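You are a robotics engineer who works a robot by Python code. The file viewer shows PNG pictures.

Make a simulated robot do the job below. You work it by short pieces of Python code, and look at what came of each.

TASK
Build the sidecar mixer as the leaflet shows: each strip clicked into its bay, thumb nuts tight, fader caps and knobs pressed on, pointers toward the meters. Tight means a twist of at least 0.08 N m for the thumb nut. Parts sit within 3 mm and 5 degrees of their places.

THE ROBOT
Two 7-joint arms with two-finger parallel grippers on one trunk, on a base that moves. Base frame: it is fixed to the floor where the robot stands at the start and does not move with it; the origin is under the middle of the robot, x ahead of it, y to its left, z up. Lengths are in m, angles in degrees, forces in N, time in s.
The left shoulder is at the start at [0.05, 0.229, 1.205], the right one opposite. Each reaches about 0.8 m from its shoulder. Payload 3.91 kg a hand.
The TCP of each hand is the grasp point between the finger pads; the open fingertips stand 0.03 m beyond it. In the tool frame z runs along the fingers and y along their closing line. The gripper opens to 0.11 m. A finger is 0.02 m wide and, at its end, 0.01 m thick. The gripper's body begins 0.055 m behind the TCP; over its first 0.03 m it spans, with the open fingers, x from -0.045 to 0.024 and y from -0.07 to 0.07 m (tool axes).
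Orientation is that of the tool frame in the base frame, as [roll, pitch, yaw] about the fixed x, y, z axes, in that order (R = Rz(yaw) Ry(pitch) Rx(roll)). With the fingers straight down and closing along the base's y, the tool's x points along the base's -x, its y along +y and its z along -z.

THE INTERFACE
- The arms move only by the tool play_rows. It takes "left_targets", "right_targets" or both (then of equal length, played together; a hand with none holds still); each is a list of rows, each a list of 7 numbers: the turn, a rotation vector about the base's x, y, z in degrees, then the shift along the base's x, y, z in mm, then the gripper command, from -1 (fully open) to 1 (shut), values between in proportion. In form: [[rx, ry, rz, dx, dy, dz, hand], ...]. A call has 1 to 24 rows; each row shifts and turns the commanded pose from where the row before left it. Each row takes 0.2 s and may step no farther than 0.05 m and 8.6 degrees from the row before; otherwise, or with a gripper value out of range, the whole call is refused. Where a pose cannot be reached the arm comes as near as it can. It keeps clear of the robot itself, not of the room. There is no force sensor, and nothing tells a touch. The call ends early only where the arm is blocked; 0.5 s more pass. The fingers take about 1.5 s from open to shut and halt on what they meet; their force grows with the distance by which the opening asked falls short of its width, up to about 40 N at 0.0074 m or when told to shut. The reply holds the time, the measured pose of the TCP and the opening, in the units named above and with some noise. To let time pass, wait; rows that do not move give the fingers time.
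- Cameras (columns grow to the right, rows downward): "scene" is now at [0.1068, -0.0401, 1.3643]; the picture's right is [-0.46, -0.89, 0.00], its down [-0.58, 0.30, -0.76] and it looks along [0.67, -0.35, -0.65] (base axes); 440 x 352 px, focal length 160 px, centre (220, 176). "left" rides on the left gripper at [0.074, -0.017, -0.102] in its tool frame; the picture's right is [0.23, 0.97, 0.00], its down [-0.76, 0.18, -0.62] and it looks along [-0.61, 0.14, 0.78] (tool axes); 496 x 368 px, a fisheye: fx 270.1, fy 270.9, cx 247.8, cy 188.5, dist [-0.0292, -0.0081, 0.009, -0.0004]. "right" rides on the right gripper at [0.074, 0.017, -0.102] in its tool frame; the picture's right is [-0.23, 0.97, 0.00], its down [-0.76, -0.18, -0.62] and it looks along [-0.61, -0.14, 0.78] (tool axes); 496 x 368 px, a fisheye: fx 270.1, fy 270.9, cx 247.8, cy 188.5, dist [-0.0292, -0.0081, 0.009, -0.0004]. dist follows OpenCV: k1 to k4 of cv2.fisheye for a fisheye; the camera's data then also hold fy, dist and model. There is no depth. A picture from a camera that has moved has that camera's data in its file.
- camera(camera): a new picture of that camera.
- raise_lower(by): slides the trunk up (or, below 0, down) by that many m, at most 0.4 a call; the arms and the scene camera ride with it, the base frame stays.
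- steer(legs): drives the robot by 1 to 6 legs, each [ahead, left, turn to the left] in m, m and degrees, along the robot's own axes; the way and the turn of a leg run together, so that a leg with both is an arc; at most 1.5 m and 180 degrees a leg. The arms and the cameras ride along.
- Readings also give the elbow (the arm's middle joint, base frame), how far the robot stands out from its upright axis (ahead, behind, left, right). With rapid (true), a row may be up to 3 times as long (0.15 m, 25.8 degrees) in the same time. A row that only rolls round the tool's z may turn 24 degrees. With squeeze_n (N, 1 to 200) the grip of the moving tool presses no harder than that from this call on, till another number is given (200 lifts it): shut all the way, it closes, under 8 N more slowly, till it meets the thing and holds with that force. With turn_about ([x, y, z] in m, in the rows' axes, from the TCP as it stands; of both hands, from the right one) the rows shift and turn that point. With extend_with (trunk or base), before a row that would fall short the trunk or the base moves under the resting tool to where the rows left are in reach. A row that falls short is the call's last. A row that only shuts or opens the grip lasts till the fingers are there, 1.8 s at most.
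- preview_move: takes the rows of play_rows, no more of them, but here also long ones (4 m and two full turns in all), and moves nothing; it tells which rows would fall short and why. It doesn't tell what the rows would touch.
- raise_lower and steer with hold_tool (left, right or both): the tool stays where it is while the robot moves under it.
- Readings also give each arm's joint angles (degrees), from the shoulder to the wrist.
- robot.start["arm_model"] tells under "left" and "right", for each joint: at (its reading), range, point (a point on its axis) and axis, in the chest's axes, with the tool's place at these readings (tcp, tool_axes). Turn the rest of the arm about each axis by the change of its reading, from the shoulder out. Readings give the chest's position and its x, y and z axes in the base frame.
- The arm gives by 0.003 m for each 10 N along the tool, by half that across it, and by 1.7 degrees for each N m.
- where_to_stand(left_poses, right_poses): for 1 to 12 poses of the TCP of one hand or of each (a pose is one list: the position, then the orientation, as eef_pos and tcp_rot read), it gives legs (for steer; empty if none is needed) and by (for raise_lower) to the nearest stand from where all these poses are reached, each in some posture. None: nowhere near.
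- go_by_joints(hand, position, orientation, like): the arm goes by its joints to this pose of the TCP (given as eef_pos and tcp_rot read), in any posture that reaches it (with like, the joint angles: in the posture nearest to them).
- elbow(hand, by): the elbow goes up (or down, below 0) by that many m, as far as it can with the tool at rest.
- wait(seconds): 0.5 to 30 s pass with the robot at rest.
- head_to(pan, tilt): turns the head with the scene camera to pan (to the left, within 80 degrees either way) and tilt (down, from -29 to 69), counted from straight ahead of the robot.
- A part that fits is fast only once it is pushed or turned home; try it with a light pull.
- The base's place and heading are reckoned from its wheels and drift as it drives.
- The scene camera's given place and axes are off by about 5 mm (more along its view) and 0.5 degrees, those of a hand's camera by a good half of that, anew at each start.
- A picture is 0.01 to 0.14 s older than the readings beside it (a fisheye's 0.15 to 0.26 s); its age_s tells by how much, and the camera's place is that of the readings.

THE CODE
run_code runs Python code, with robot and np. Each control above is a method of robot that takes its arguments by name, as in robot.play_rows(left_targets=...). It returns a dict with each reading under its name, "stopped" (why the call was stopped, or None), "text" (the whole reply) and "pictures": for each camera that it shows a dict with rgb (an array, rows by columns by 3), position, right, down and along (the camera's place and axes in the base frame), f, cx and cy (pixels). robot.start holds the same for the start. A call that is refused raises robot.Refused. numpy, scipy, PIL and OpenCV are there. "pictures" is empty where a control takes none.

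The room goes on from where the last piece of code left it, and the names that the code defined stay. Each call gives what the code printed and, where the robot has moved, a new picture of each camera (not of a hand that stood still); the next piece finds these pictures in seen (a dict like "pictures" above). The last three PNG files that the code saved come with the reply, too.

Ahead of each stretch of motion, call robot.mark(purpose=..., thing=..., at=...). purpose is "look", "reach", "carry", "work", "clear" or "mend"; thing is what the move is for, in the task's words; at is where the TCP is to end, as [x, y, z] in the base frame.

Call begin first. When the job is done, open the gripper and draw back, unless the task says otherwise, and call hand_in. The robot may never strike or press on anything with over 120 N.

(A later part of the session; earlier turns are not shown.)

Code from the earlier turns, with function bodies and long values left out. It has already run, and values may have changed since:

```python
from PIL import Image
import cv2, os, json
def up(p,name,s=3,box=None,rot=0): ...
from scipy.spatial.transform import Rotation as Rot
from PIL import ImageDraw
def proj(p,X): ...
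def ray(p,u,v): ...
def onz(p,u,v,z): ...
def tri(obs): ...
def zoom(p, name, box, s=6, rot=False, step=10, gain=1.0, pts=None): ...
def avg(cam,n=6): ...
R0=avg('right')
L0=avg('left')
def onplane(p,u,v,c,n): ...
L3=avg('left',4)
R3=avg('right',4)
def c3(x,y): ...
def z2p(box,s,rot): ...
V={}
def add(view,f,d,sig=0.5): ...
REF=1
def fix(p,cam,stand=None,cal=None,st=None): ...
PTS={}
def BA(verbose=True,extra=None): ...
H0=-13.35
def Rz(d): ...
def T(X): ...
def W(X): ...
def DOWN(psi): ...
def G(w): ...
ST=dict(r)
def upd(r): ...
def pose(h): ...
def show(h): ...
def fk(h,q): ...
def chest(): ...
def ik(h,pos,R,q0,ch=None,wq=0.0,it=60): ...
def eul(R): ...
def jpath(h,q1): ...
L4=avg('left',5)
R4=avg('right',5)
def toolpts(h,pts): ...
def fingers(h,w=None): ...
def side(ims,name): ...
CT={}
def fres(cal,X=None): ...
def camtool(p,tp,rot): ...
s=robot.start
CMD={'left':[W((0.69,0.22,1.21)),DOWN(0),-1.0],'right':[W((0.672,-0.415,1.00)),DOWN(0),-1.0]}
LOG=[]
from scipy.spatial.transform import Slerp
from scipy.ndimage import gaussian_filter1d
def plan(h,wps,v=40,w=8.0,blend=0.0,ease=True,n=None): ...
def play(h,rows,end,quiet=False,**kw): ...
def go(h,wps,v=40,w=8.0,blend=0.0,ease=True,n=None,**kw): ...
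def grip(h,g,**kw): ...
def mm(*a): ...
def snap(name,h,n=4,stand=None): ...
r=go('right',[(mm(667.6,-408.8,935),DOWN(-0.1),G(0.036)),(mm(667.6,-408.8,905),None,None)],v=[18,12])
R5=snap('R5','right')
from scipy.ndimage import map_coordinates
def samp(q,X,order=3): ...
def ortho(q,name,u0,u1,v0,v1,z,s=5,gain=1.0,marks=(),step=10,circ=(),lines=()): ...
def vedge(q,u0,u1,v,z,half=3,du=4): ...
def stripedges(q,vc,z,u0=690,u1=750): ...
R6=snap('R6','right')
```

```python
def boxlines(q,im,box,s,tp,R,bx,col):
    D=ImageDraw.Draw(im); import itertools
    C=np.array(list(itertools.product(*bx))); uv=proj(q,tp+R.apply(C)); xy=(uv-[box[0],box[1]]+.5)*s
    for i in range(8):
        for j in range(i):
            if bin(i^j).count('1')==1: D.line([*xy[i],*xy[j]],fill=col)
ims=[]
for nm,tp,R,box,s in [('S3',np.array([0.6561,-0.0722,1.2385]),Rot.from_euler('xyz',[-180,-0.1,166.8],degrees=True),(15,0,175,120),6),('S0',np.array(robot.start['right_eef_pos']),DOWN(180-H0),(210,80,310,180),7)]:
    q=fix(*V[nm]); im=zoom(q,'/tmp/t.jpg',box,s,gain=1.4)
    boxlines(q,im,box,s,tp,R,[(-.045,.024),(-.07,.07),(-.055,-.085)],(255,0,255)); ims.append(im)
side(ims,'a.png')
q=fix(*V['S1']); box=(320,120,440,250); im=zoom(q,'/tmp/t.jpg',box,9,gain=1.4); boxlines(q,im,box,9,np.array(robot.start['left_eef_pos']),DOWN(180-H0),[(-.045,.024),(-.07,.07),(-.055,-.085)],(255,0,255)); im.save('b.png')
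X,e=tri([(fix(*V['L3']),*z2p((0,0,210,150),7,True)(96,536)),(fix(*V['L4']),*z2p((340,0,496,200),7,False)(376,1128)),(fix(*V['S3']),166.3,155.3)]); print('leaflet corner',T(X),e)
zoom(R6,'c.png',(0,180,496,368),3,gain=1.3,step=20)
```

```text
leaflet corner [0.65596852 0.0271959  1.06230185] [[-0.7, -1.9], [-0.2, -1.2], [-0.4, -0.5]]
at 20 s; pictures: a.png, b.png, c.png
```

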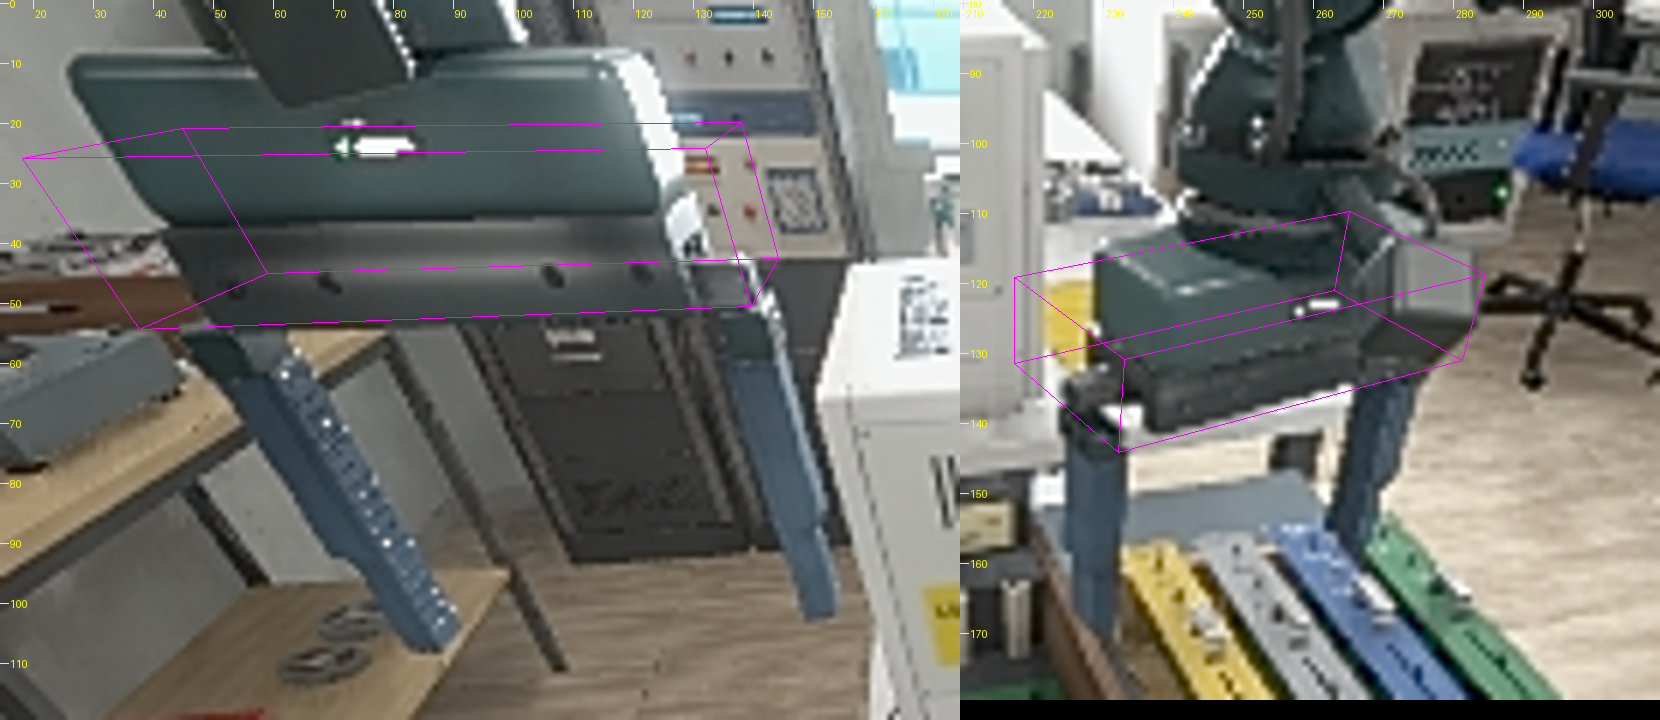

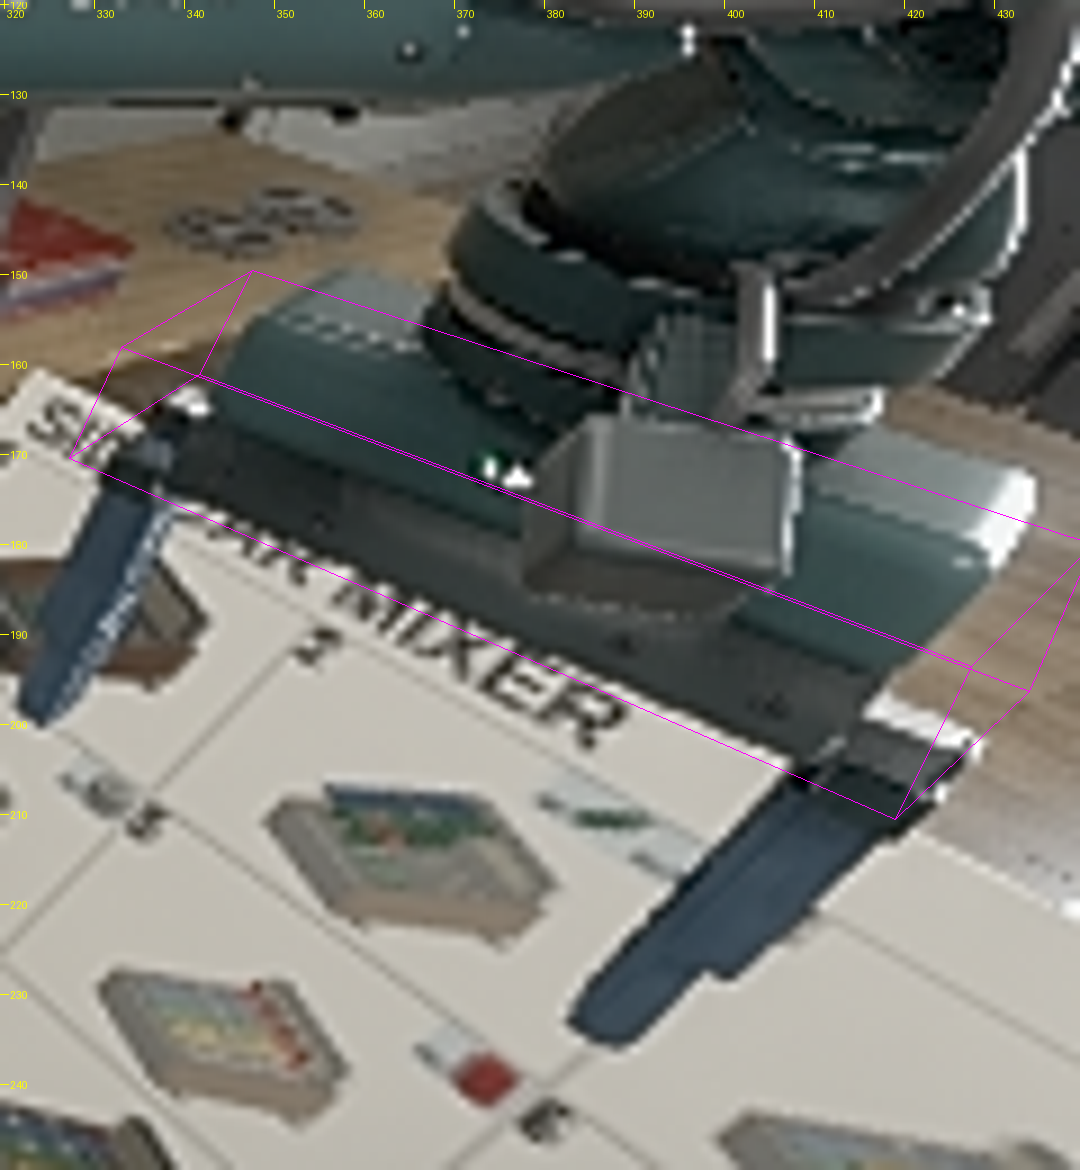

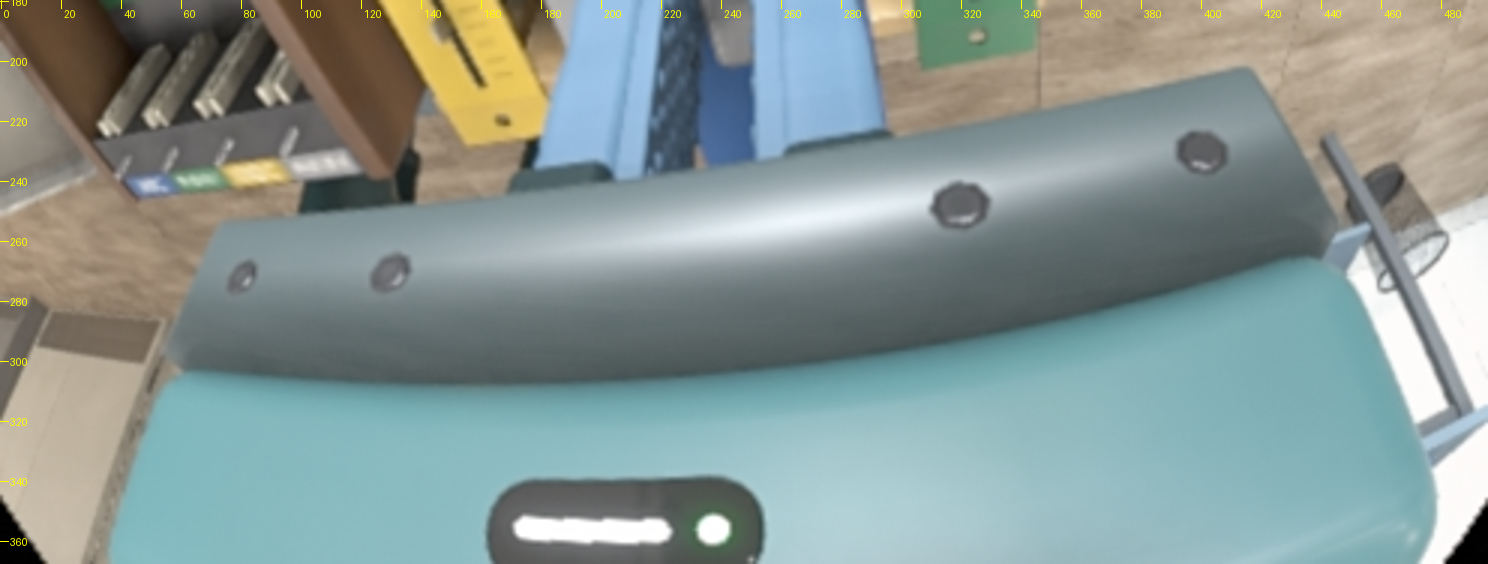

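```python
q=fix(CT['right'],'right')
for uv in [(73,254),(415,202),(56,299),(446,256),(57,305),(450,272),(36,360),(478,345)]:
    print(uv,[(onplane(q,*uv,np.array([x,0,0]),np.array([1.,0,0]))*1e3).round(1) for x in (0.020,0.024)])
q=fix(*V['S3']); tp=np.array([0.6561,-0.0722,1.2385]);R=Rot.from_euler('xyz',[-180,-0.1,166.8],degrees=True)
f=z2p((15,0,175,120),6,False)
for xy in [(68,68),(165,222),(612,55),(668,205),(215,332),(712,318)]:
    print(xy,(R.inv().apply(onplane(q,*f(*xy),tp+R.apply([0.023,0,0]),R.apply([1.,0,0]))-tp)*1e3).round(1))
S6=avg('scene',4); q=fix(S6,'scene'); box=(270,70,360,180); im=zoom(q,'/tmp/t.jpg',box,10,gain=1.4); boxlines(q,im,box,10,*pose('right'),[(-.024,.024),(-.058,.058),(-.055,-.10)],(255,0,255)); im.save('a.png')
```

```text
(73, 254) [array([ 20. , -58.8, -51.8]), array([ 24. , -52.9, -55.5])]
(415, 202) [array([ 20. ,  56.1, -52.1]), array([ 24. ,  53.3, -55.8])]
(56, 299) [array([ 20. , -57.2, -71.8]), array([ 24. , -51.5, -74. ])]
(446, 256) [array([ 20. ,  56.1, -72.2]), array([ 24. ,  53.3, -74.4])]
(57, 305) [array([ 20. , -55.4, -74.1]), array([ 24. , -49.8, -76.1])]
(450, 272) [array([ 20. ,  55. , -76.8]), array([ 24. ,  52.3, -78.7])]
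(36, 360) [array([ 20. , -56.7, -95. ]), array([ 24. , -51. , -95.5])]
(478, 345) [array([ 20. ,  54.4, -96.3]), array([ 24. ,  51.8, -96.7])]
(68, 68) [ 23.   51.3 -98.6]
(165, 222) [ 23.   51.2 -74.1]
(612, 55) [  23.   -55.9 -100.4]
(668, 205) [ 23.  -57.4 -75.1]
(215, 332) [ 23.   55.2 -53.8]
(712, 318) [ 23.  -59.2 -52.8]
at 20 s; pictures: a.png
```

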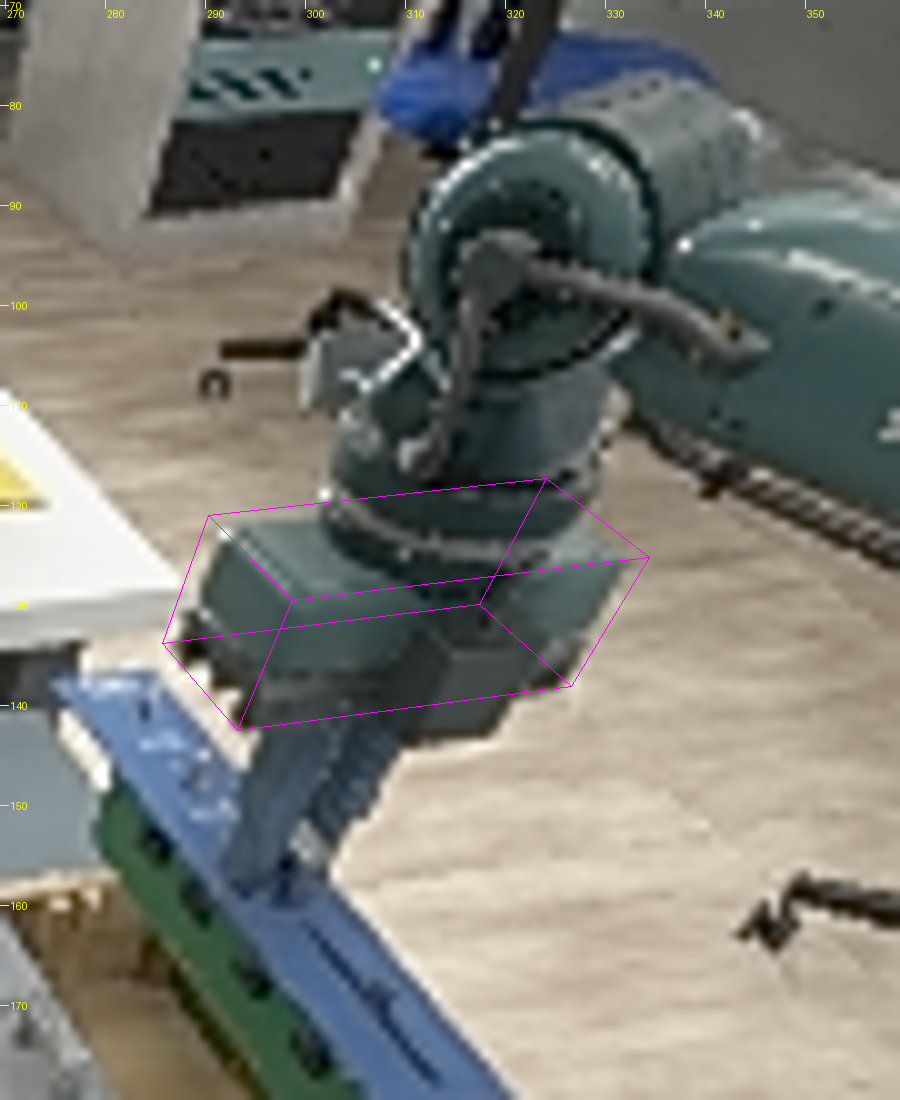

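```python
q=fix(S6,'scene'); vv=W([0,1.,0])
print('card rear bottom',T(onplane(q,279.3,154.3,W(mm(0,-408,0)),vv)))
go('right',[(mm(668,-402,1020),None,None),(mm(676.6,-70,1020),DOWN(-0.1),None),(mm(676.6,-38.6,1005),None,None),(mm(676.6,-38.6,985),None,None)],v=[20,45,25,15],blend=0.6)
R7=snap('R7','right'); L7=snap('L7','left')
q=fix(*V['R7'])
print('held',stripedges(q,-38.6,872+80))
zoom(q,'a.png',(150,0,496,250),4,step=20,gain=1.5,pts=[PTS[k] for k in PTS if k[:2] in('gF','gR','cF','cR','sT','sB') and k[2].isdigit()])
zoom(fix(*V['L7']),'b.png',(340,30,496,200),7,gain=1.3)
zoom(avg('scene',4),'c.png',(170,100,270,245),8,gain=1.3)
```

```text
card rear bottom [ 0.76083617 -0.408       0.89878316]
right cmd [676.6 -38.6 985. ] err [1.1 0.6 1.1] rot err [ 0.1 -0.   0.1] cam err None open 0.0114 t 23.1 q [76, 12, -76, 80, -105, 98, 65]
held centre -38.77 width 45.68 yaw 0.07 (0.27 -0.14) sd 0.04 0.08
at 23 s; pictures: scene, right, a.png, b.png, c.png
```

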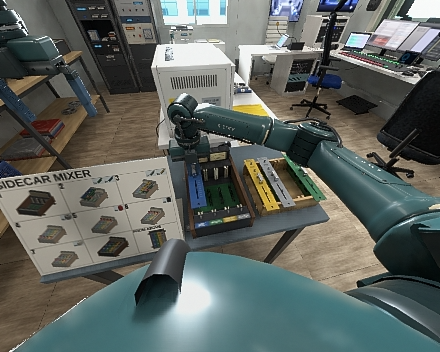

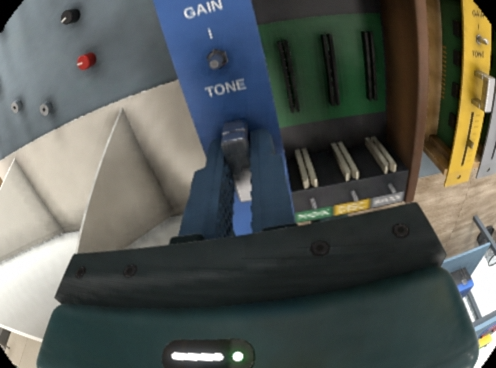

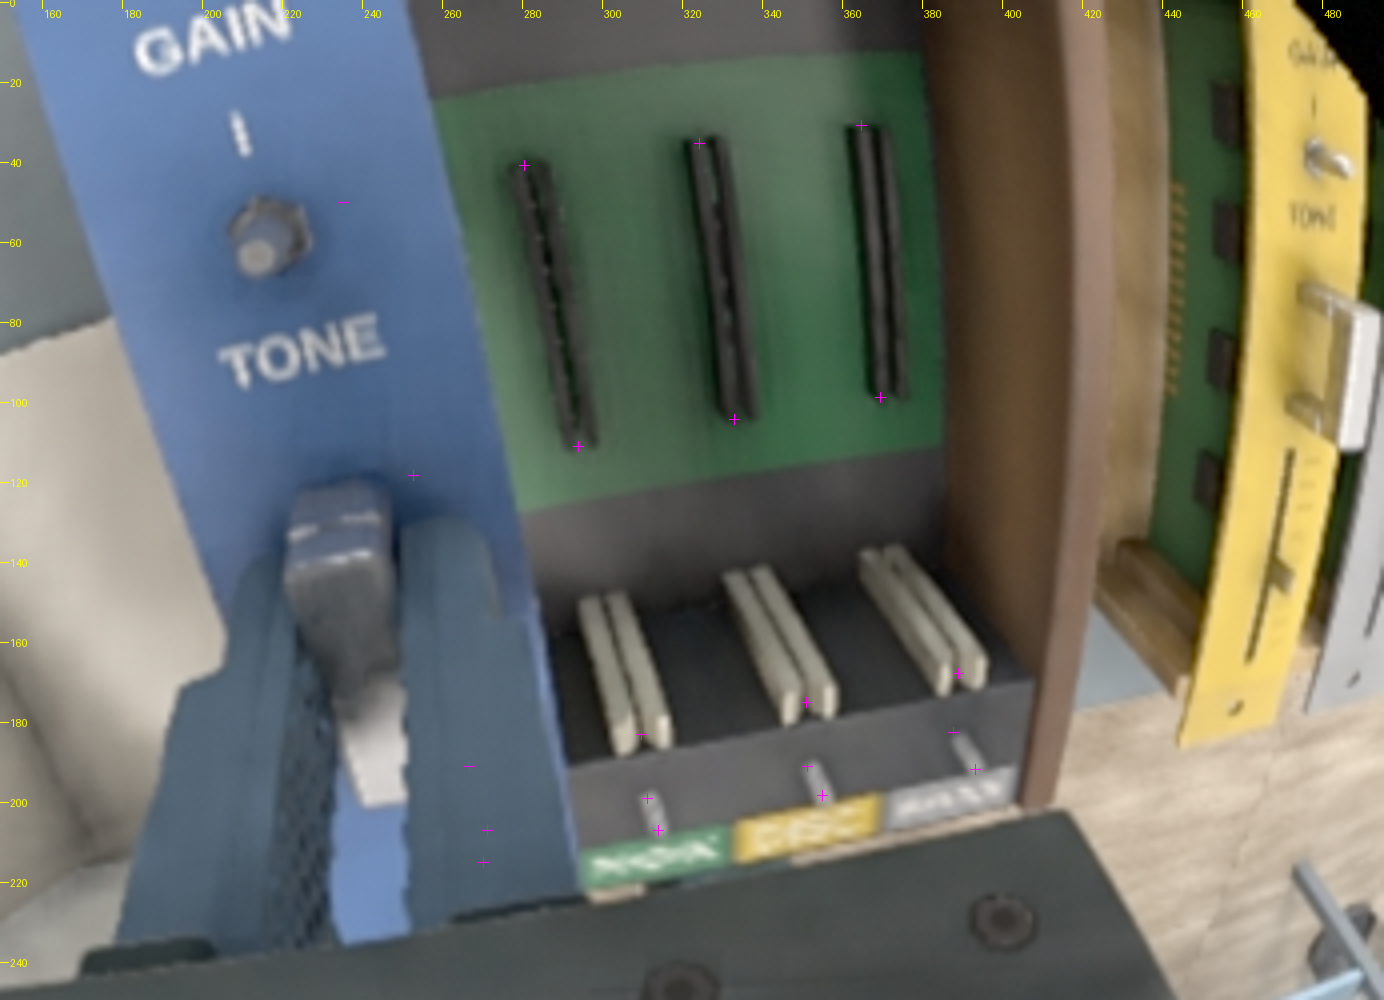

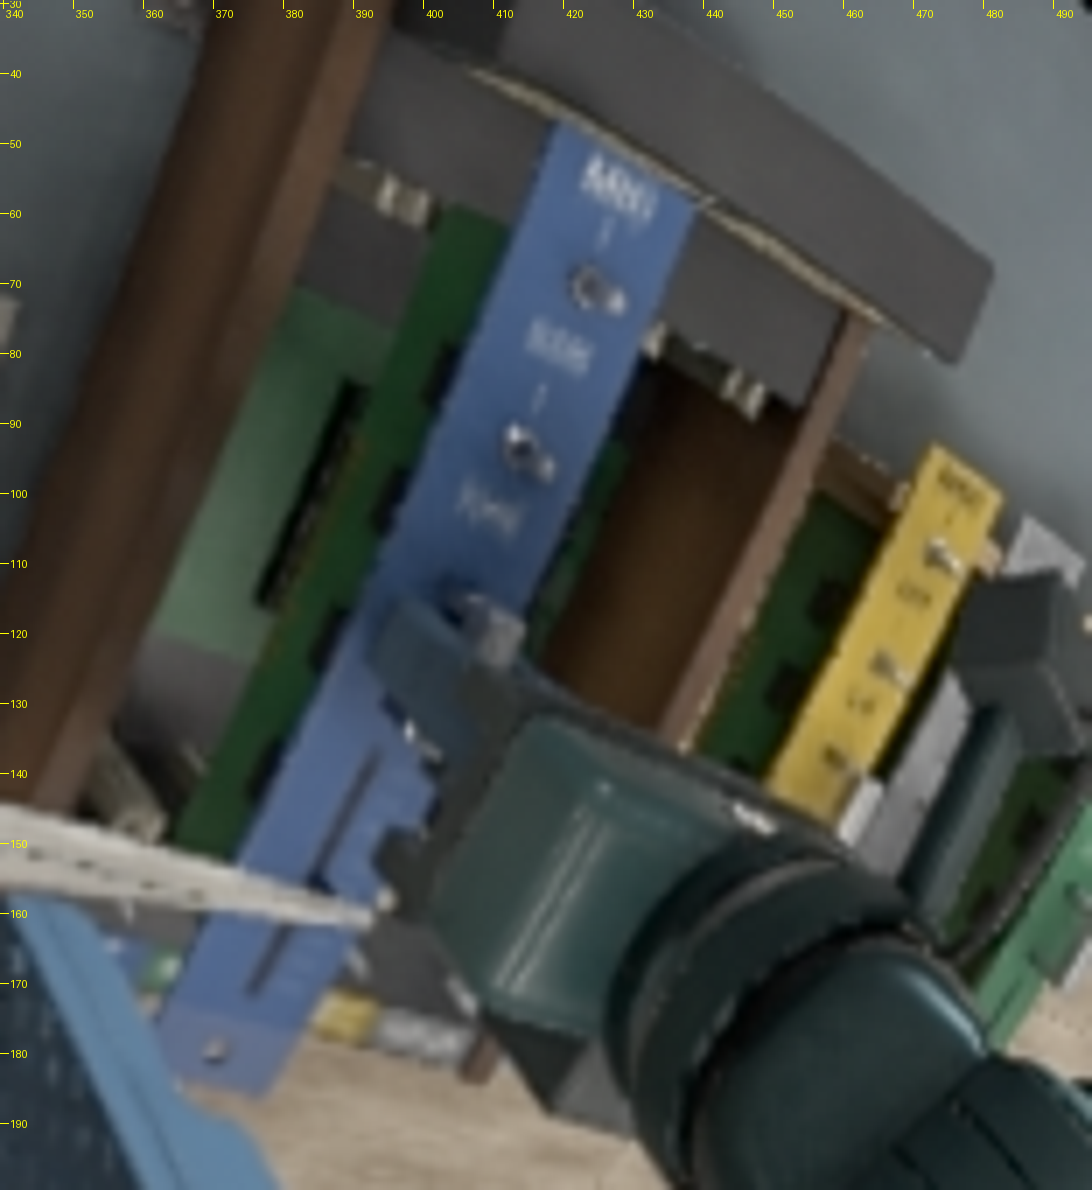

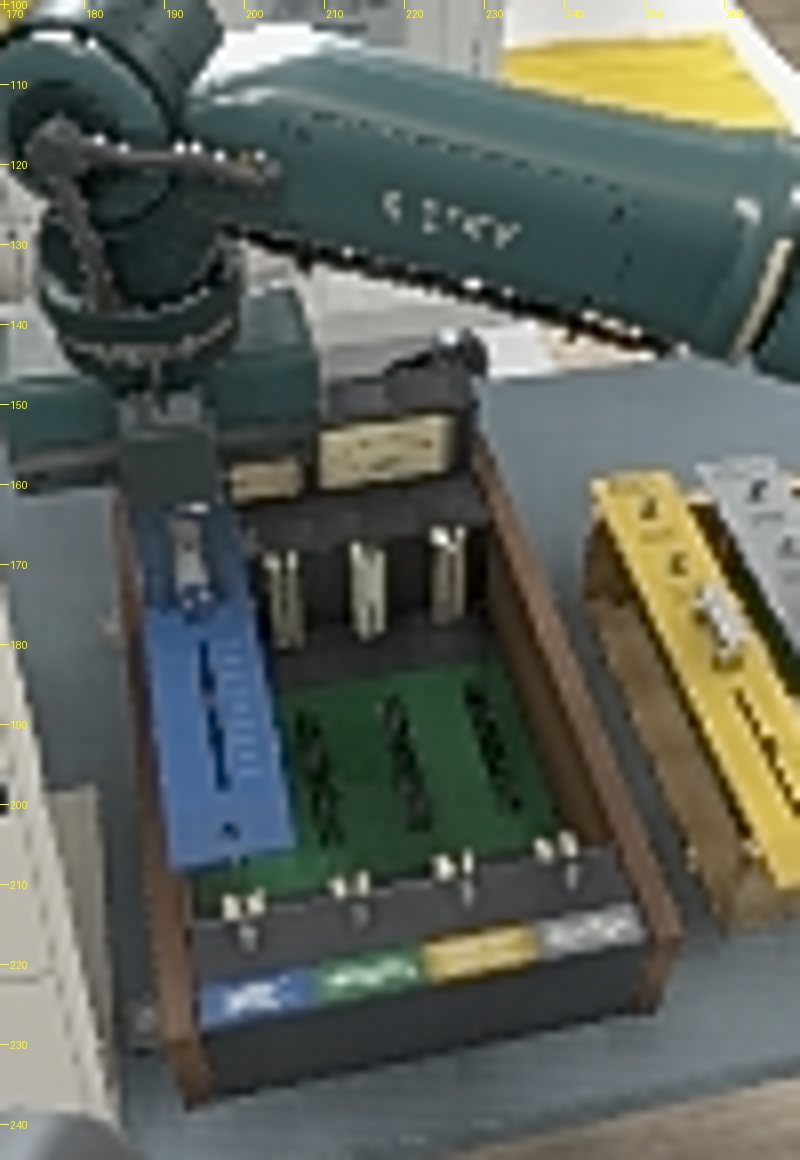

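```python
q=fix(*V['L7']); f=z2p((340,30,496,200),7,False)
for nm,xy,v in [('RL',(556,119),-16),('RR',(697,207),-61.3),('FL',(141,1079),-16),('FR',(262,1099),-61.3),('hole',(215,1050),-38.6),('slotF',(250,994),-38.6),('slotR',(374,756),-38.6),('card rear bottom',(444,204),-38.6),('card bottom mid',(290,590),-38.6),('card bottom front',(172,838),-38.6)]:
    print(nm,(T(onplane(q,*f(*xy),W(mm(0,v,0)),vv))*1e3).round(1),(T(onz(q,*f(*xy),0.952))*1e3).round(1))
Sx=fix(avg('scene',4),'scene'); fs=z2p((170,100,270,245),8,False)
for nm,a,b in [('FL',(141,1079),(170,867)),('FR',(262,1099),(297,848)),('hole',(215,1050),(231,829)),('slotF',(250,994),(223,789))]:
    X,e=tri([(q,*f(*a)),(Sx,*fs(*b))]); print(nm,(T(X)*1e3).round(1),e)
def intool(name):
    p,h,s=V[name]; q=dict(CT[h]); q['rgb']=p['rgb']; return fix(q,h)
def ideal(name,h=None):
    # camera placed at the commanded tool pose with the calibrated mount
    p,h,s=V[name]; q=intool(name); tp,R=p['cmd'][:2]
    q['position']=tp+R.apply(q['position'])
    for k in('right','down','along'): q[k]=R.apply(q[k])
    return q
for nm,vc,z in(('R5',-408.8,872),('R6',-408.8,965),('R7',-38.6,952)): print(nm,stripedges(ideal(nm),vc,z,690,744),(T(V[nm][0]['position']-(V[nm][0]['cmd'][0]+V[nm][0]['cmd'][1].apply([.074,.017,-.103])))*1e3).round(1))
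side([ortho(ideal('R5'),None,600,760,-438.8,-378.8,872,6,gain=1.3),ortho(ideal('R6'),None,600,760,-438.8,-378.8,965,6,gain=1.3),ortho(ideal('R7'),None,609,769,-68.6,-8.6,952,6,gain=1.5)],'a.png')
```

```text
RL [805.9 -16.  953.8] [806.1 -17.2 952. ]
RR [805.6 -61.3 955. ] [805.9 -63.7 952. ]
FL [549.2 -16.  960.7] [543.8 -22.2 952. ]
FR [546.1 -61.3 951.9] [546.2 -61.2 952. ]
hole [557.5 -38.6 952.3] [557.3 -38.8 952. ]
slotF [576.7 -38.6 953.9] [575.7 -40.1 952. ]
slotR [647.7 -38.6 954.2] [647.  -40.3 952. ]
card rear bottom [776.9 -38.6 887.3] [775.3   2.7 952. ]
card bottom mid [662.9 -38.6 888.6] [678.2   2.  952. ]
card bottom front [583.1 -38.6 887. ] [610.8   2.9 952. ]
FL [545.8 -17.6 956.1] [[-0.9, 0.1], [0.4, -0.4]]
FR [545.9 -61.6 951.5] [[0.0, -0.0], [-0.0, 0.0]]
hole [557.8 -38.9 952.6] [[0.2, -0.0], [-0.1, 0.1]]
slotF [576.1 -38.8 953.1] [[-0.2, 0.0], [0.1, -0.1]]
R5 centre -409.20 width 44.37 yaw 0.10 (0.10 0.11) sd 0.03 0.05 [-0.3  1.6  1. ]
R6 centre -408.64 width 45.11 yaw 0.08 (0.08 0.08) sd 0.06 0.06 [-0.4  1.7  0. ]
R7 centre -38.46 width 45.10 yaw -0.02 (0.18 -0.22) sd 0.04 0.08 [2.5 0.2 1.8]
at 23 s; pictures: a.png
```

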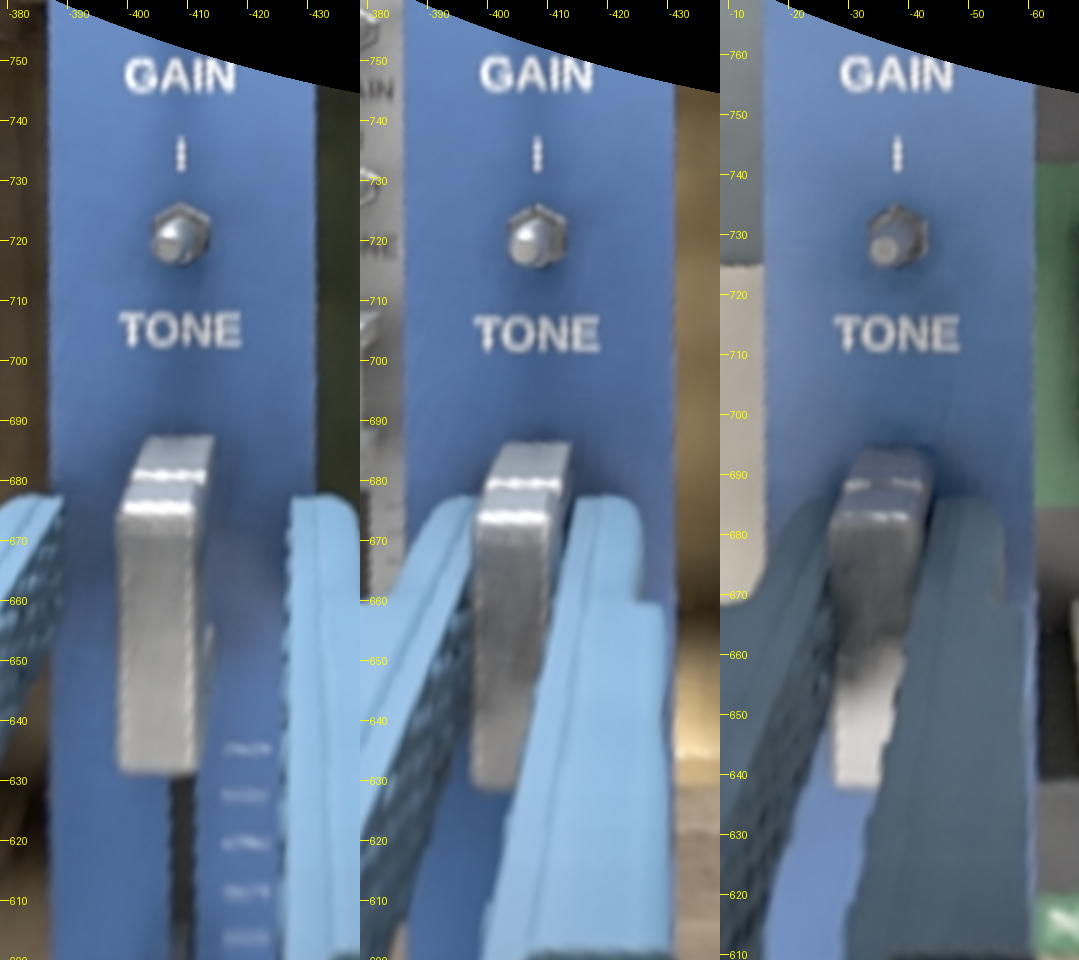

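```python
def hold(h,n=2): return [[0,0,0,0,0,0,CMD[h][2]]]*n
def gos(h,wps,settle=1,**kw):
    pk={k:kw.pop(k) for k in list(kw) if k in('v','w','blend','ease','n')}
    rows,end=plan(h,wps,**pk); rows+= [[0,0,0,0,0,0,end[2]]]*settle
    return play(h,rows,end,**kw)
gos('right',[(mm(675.5,-38.8,975),None,None),(mm(675.5,-38.8,958),None,None)],v=[6,6],settle=0)
L8=snap('L8','left'); R8=snap('R8','right')
print(stripedges(ideal('R8'),-38.8,925,690,744))
zoom(fix(*V['L8']),'b.png',(340,30,496,200),7,gain=1.3)
```

```text
right cmd [675.5 -38.8 958. ] err [ 0.3 -0.3  1.3] rot err [ 0.1 -0.   0.1] cam err None open 0.0114 t 24.6 q [74, 13, -78, 81, -107, 95, 65]
centre -38.12 width 46.46 yaw -1.21 (-2.63 0.20) sd 0.53 0.05
at 25 s; pictures: scene, right, b.png
```

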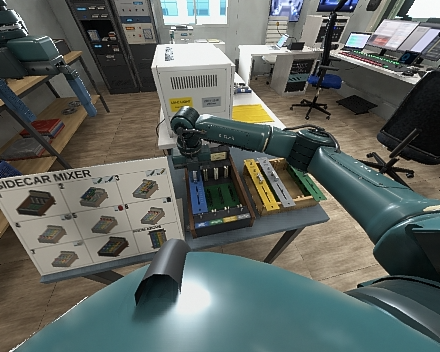

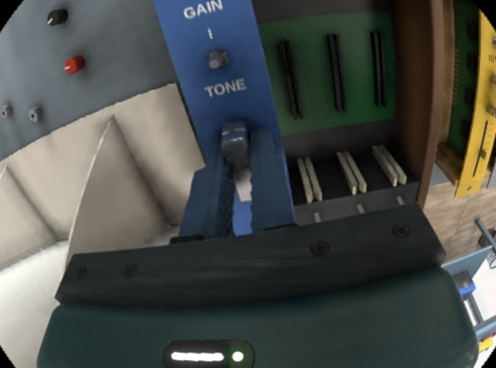

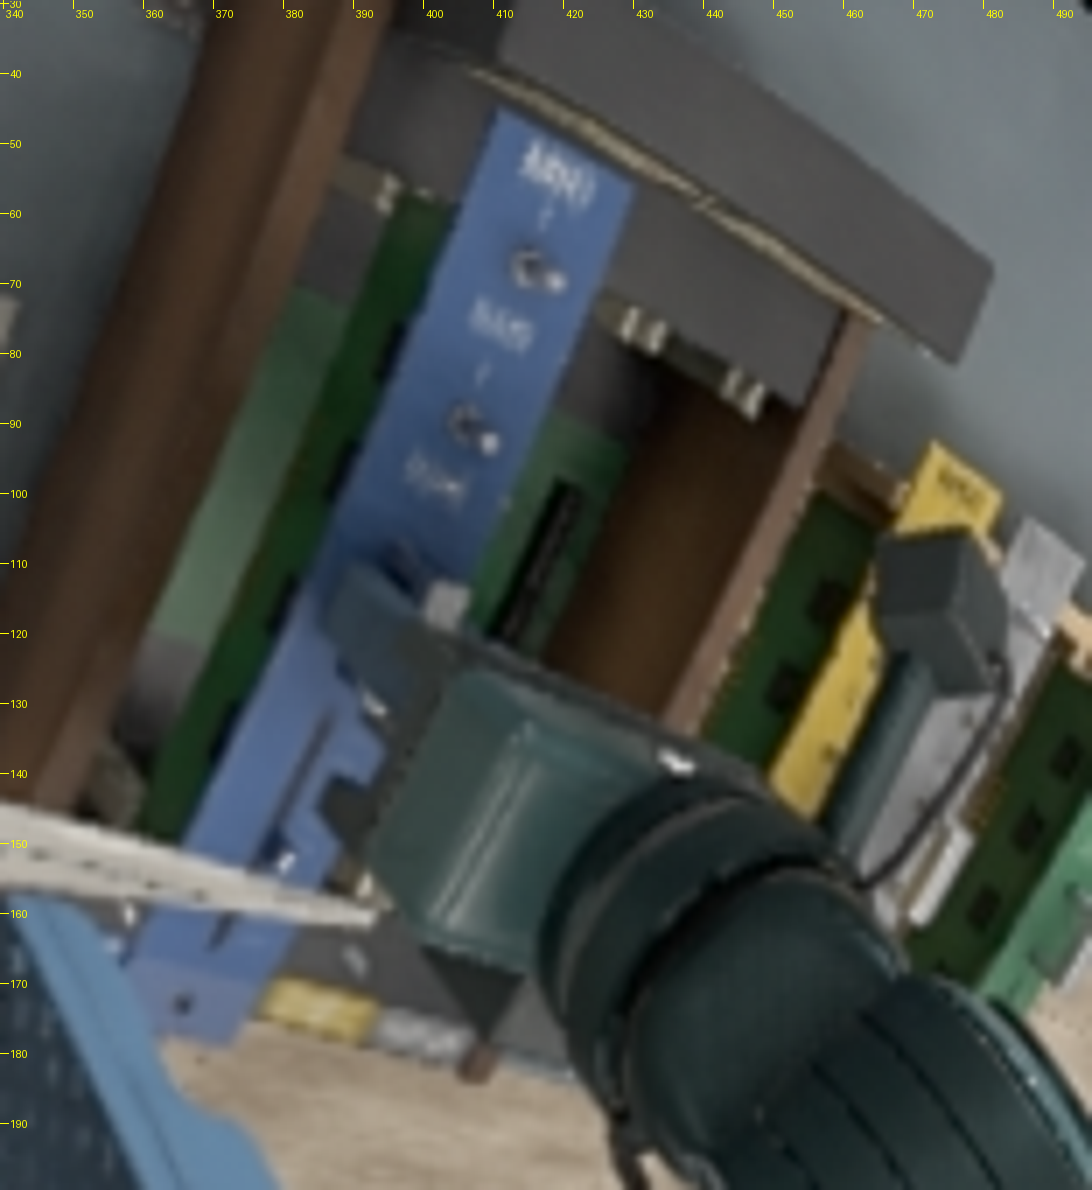

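```python
gos('right',[(mm(675.5,-38.8,918),None,None)],v=10,settle=0)
if abs(T(pose('right')[0])[2]*1e3-918)<2.6:
    robot.mark(purpose='work',thing='click blue MIC strip into its bay',at=W(mm(675.5,-38.8,903)).tolist())
    for z in (910,904,900):
        gos('right',[(mm(675.5,-38.8,z),None,None)],v=4,settle=0,ease=False)
L8=snap('L8','left'); R8=snap('R8','right')
zoom(fix(*V['L8']),'b.png',(340,30,496,200),7,gain=1.3)
side([ortho(ideal('R7'),None,609,769,-68.6,-8.6,952,6,gain=1.5),ortho(ideal('R8'),None,607.9,767.9,-68.8,-8.8,T(CMD['right'][0])[2]*1e3-33,6,gain=1.5)],'a.png')
```

```text
right cmd [675.5 -38.8 918. ] err [-0.6  0.4  0.2] rot err [ 0.  -0.   0.1] cam err None open 0.0114 t 26.1 q [71, 12, -80, 78, -110, 91, 64]
right cmd [675.5 -38.8 910. ] err [1.2 0.9 0. ] rot err [-0.2  0.1  0.3] cam err None open 0.0114 t 26.7 q [70, 12, -81, 78, -110, 90, 64]
right cmd [675.5 -38.8 904. ] err [ 0.7 -0.5  0.6] rot err [-0.1 -0.   0.2] cam err None open 0.0114 t 27.5 q [70, 12, -81, 77, -110, 90, 64]
right cmd [675.5 -38.8 900. ] err [ 0.2 -0.1  4.5] rot err [-0.1 -0.   0.2] cam err None open 0.0114 t 28.0 q [70, 12, -81, 77, -110, 90, 64]
at 28 s; pictures: scene, right, b.png, a.png
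```

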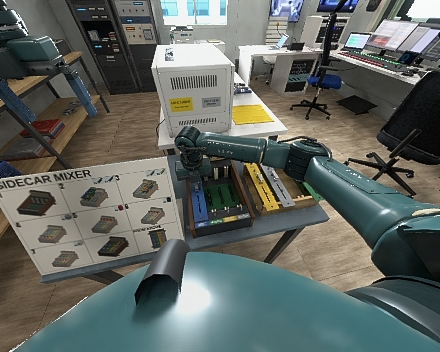

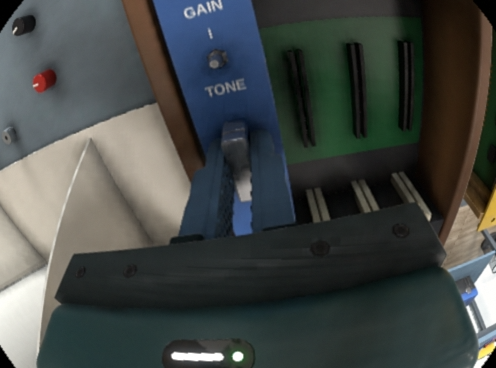

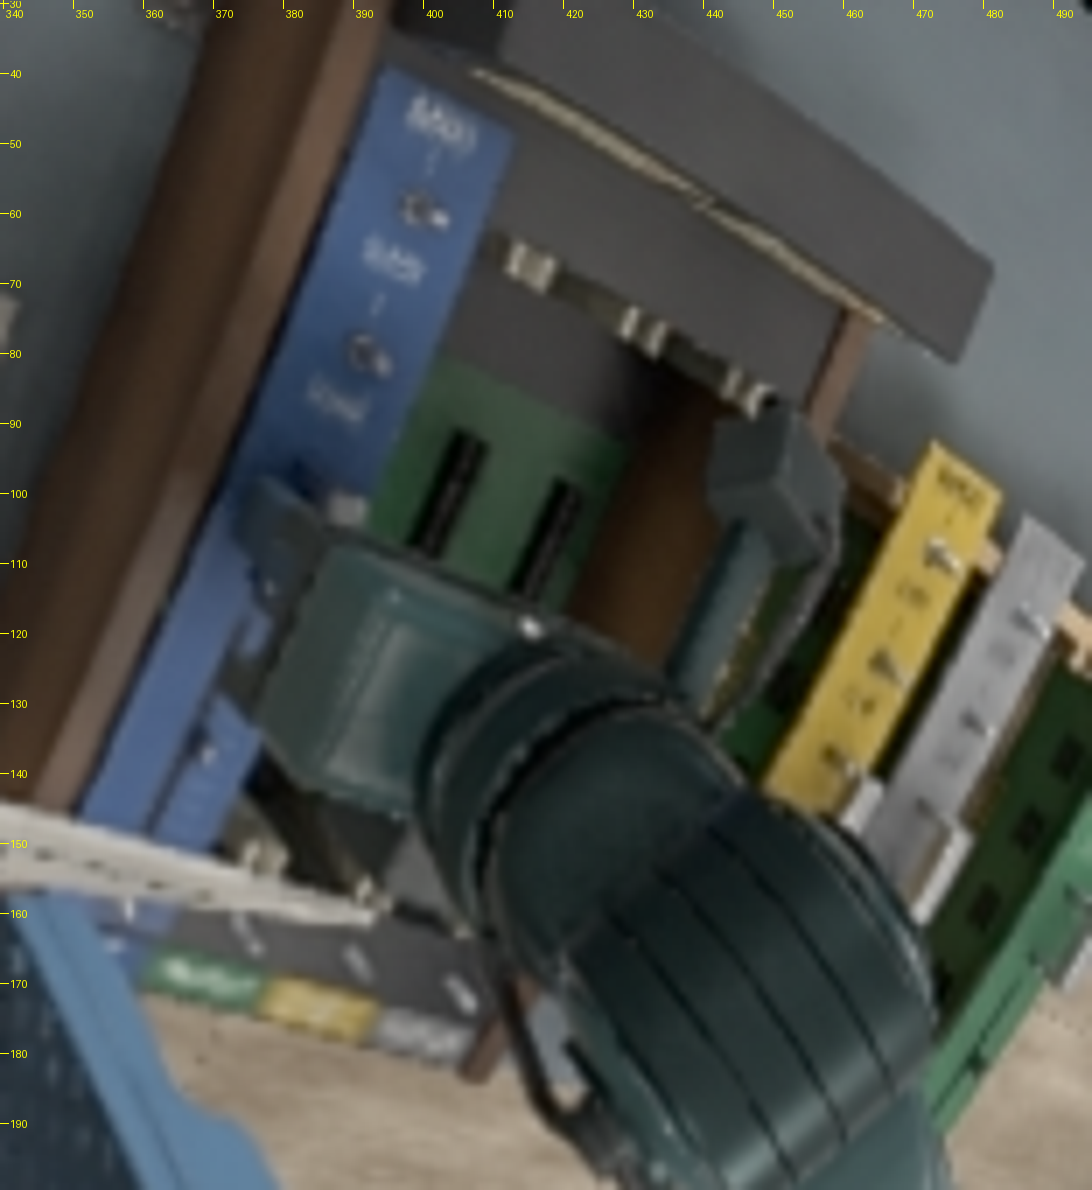

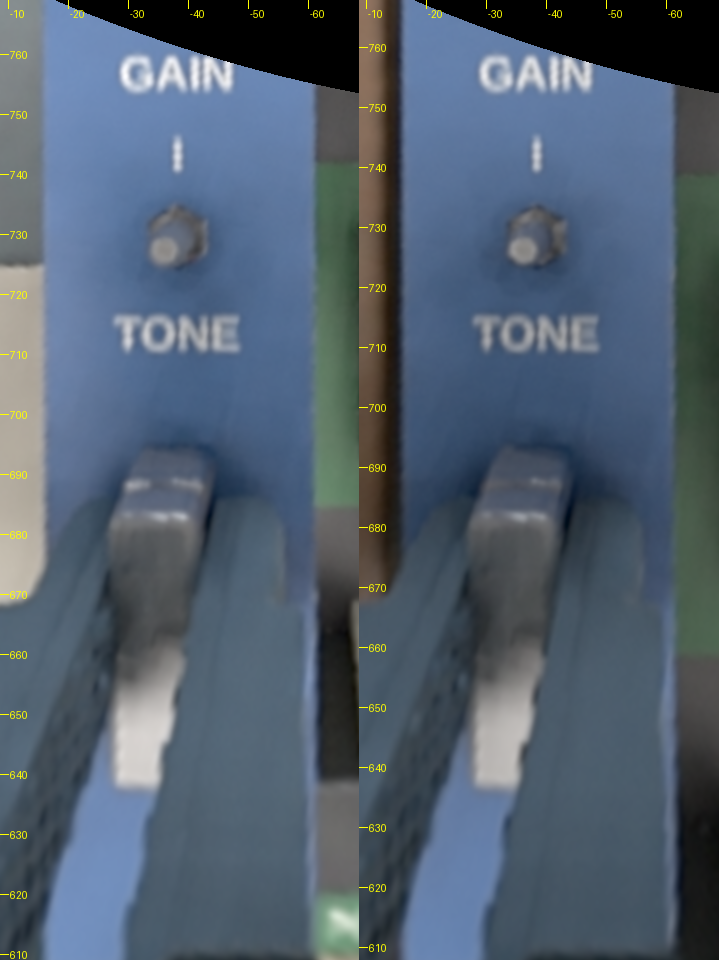

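```python
for z in (896,892):
    gos('right',[(mm(675.5,-38.8,z),None,None)],v=4,settle=1,ease=False)
    print('  z',T(pose('right')[0])[2]*1e3,'cam z',robot.camera(camera='right')['pictures']['right']['position'][2]*1e3-104)
L9=snap('L9','left'); R9=snap('R9','right')
print('before cam z',R8['position'][2]*1e3-104)
side([zoom(R8,'/tmp/t.jpg',(130,0,440,220),2,gain=1.5),zoom(R9,'/tmp/t.jpg',(130,0,440,220),2,gain=1.5)],'a.png')
side([zoom(L8,'/tmp/t.jpg',(345,30,420,180),8,gain=1.5),zoom(L9,'/tmp/t.jpg',(345,30,420,180),8,gain=1.5)],'b.png')
```

```text
right cmd [675.5 -38.8 896. ] err [ 0.2 -0.1  8.5] rot err [-0.1 -0.   0.2] cam err None open 0.0114 t 28.5 q [70, 12, -81, 77, -110, 90, 63]
  z 904.5 cam z 905.4000000000001
right cmd [675.5 -38.8 892. ] err [ 0.2 -0.1 12.5] rot err [-0.1 -0.   0.2] cam err None open 0.0114 t 29.0 q [69, 12, -81, 77, -110, 90, 63]
  z 904.5 cam z 905.4000000000001
before cam z 905.4000000000001
at 29 s; pictures: scene, a.png, b.png
```

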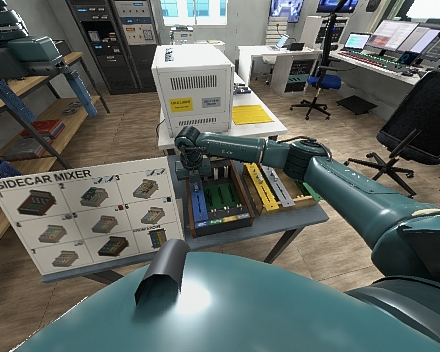

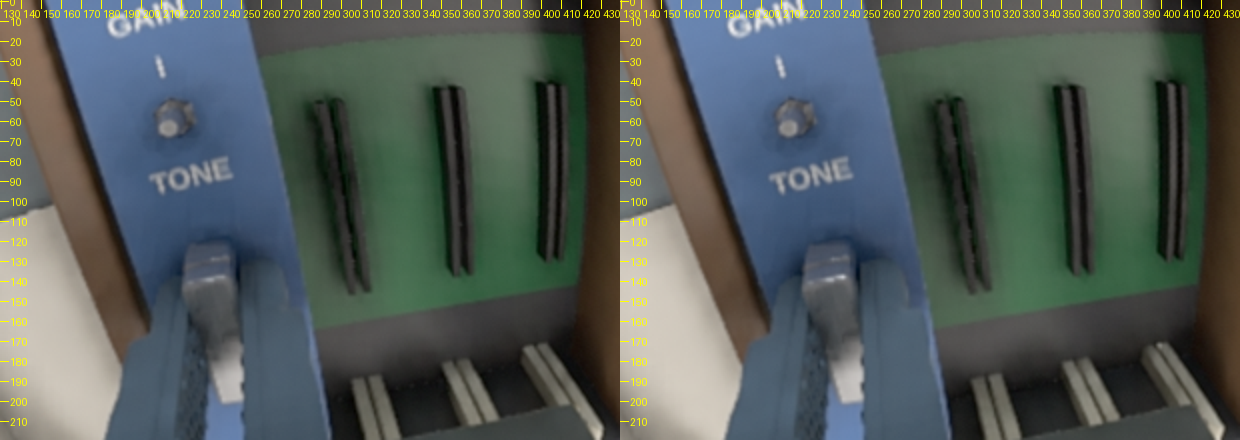

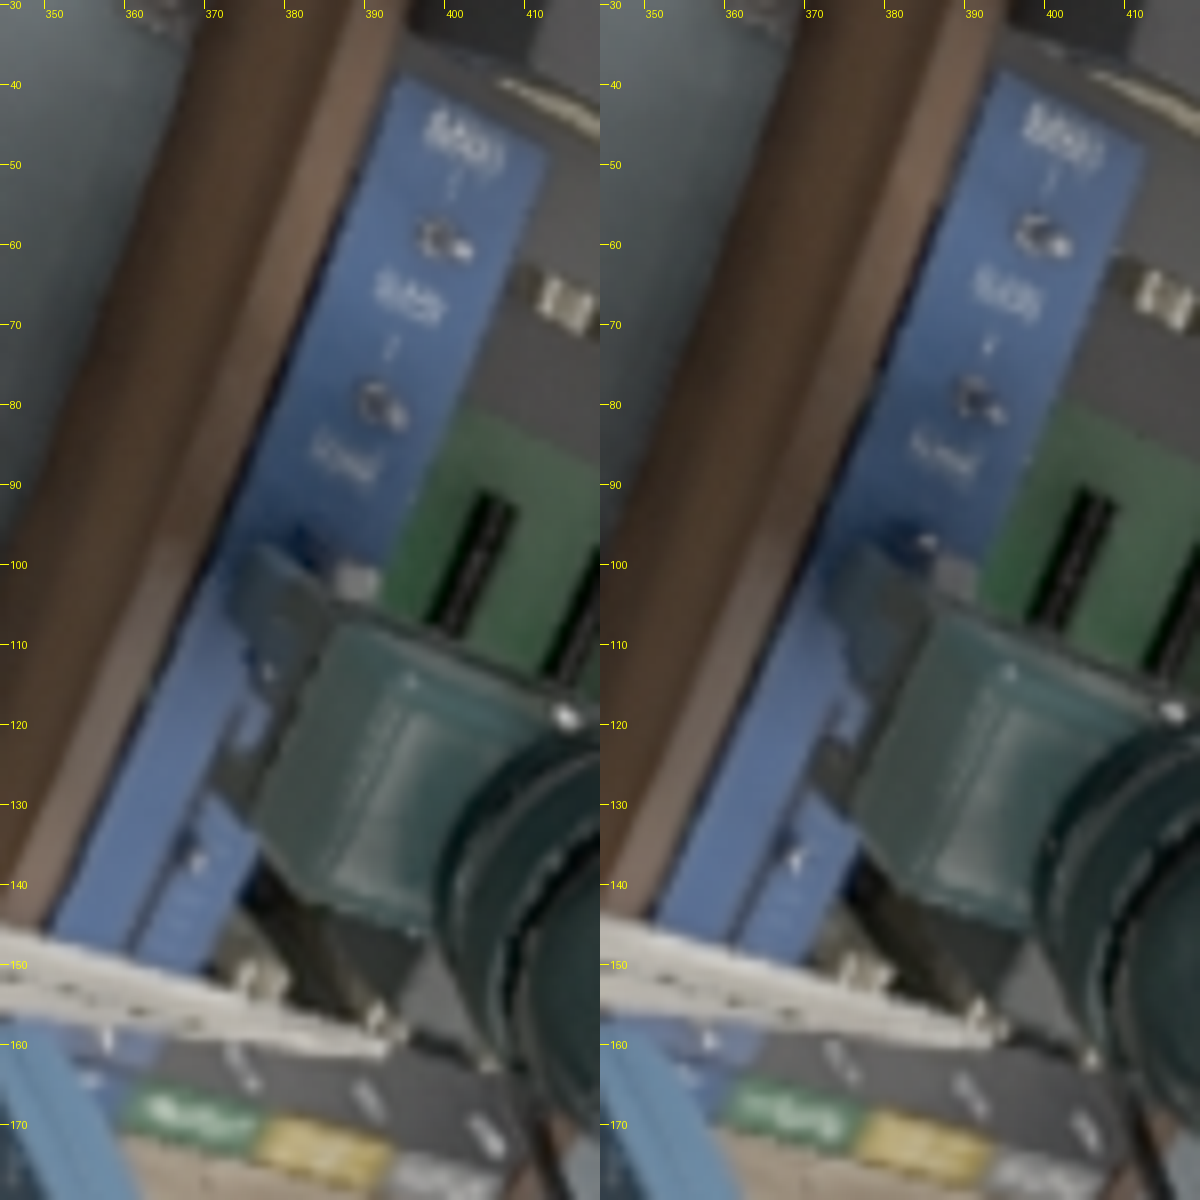

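```python
gos('right',[(mm(675.5,-38.8,906.8),None,None)],v=8,settle=1,ease=False)
print('  z',T(pose('right')[0])[2]*1e3,'cam z',robot.camera(camera='right')['pictures']['right']['position'][2]*1e3-104)
R10=snap('R10','right')
def shift(a,b,box):
    A=np.asarray(a['rgb'],np.float32).mean(2)[box[1]:box[3],box[0]:box[2]]; B=np.asarray(b['rgb'],np.float32).mean(2)[box[1]:box[3],box[0]:box[2]]
    M=np.eye(2,3,dtype=np.float32); cc,M=cv2.findTransformECC(A,B,M,cv2.MOTION_TRANSLATION,(3,100,1e-5),None,3); return M[:,2].round(2),round(cc,3)
for a,b in((R8,R9),(R9,R10)): print('bg',shift(a,b,(385,30,425,145)),shift(a,b,(0,60,70,150)),'strip',shift(a,b,(190,20,255,110)))
```

```text
right cmd [675.5 -38.8 906.8] err [ 0.2 -0.1 -2.3] rot err [-0.1 -0.   0.2] cam err None open 0.0114 t 29.8 q [70, 12, -81, 78, -110, 90, 64]
  z 904.5 cam z 905.4000000000001
bg (array([ 0.18, -0.22], dtype=float32), 0.997) (array([-0.01, -0.39], dtype=float32), 0.982) strip (array([0.07, 0.03], dtype=float32), 0.997)
bg (array([ 0.07, -0.36], dtype=float32), 0.976) (array([-0.04, -0.06], dtype=float32), 0.997) strip (array([0.02, 0.03], dtype=float32), 0.987)
at 30 s; pictures: scene
```

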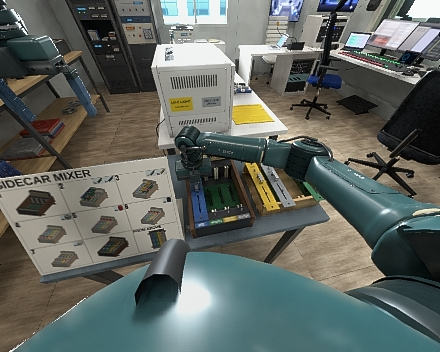

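```python
robot.mark(purpose='clear',thing='blue MIC strip',at=W(mm(675.5,-38.8,950)).tolist())
go('right',[(mm(675.5,-38.8,904.5),None,G(0.034))],n=2,ease=False)
robot.mark(purpose='reach',thing='green PHONE strip',at=W(mm(667.6,-471.2,905)).tolist())
gos('right',[(mm(675.5,-38.8,940),None,None),(mm(675,-70,960),None,None),(mm(668,-440,960),None,None),(mm(667.6,-471.2,940),None,None),(mm(667.6,-471.2,905),None,None)],v=[20,30,45,25,14],blend=0.5,settle=1)
R11=snap('R11','right'); L11=snap('L11','left')
print(stripedges(ideal('R11'),-471.2,872,690,740))
side([ortho(ideal('R5'),None,600,760,-438.8,-378.8,872,6,gain=1.3),ortho(ideal('R11'),None,600,760,-501.2,-441.2,872,6,gain=1.3),zoom(L11,'/tmp/t.jpg',(345,30,460,190),6,gain=1.5)],'a.png')
```

```text
right cmd [675.5 -38.8 904.5] err [ 1.6 -0.3  0.6] rot err [ 0.1 -0.  -0.2] cam err None open 0.0347 t 30.6 q [70, 12, -81, 77, -110, 90, 64]
right cmd [ 667.6 -471.2  905. ] err [0.9 0.  1.7] rot err [ 0.  -0.  -0.2] cam err None open 0.0347 t 34.4 q [63, 64, -72, 79, -100, 81, 15]
centre -470.77 width 44.39 yaw 0.53 (0.71 0.35) sd 0.04 0.04
at 34 s; pictures: scene, right, a.png
```

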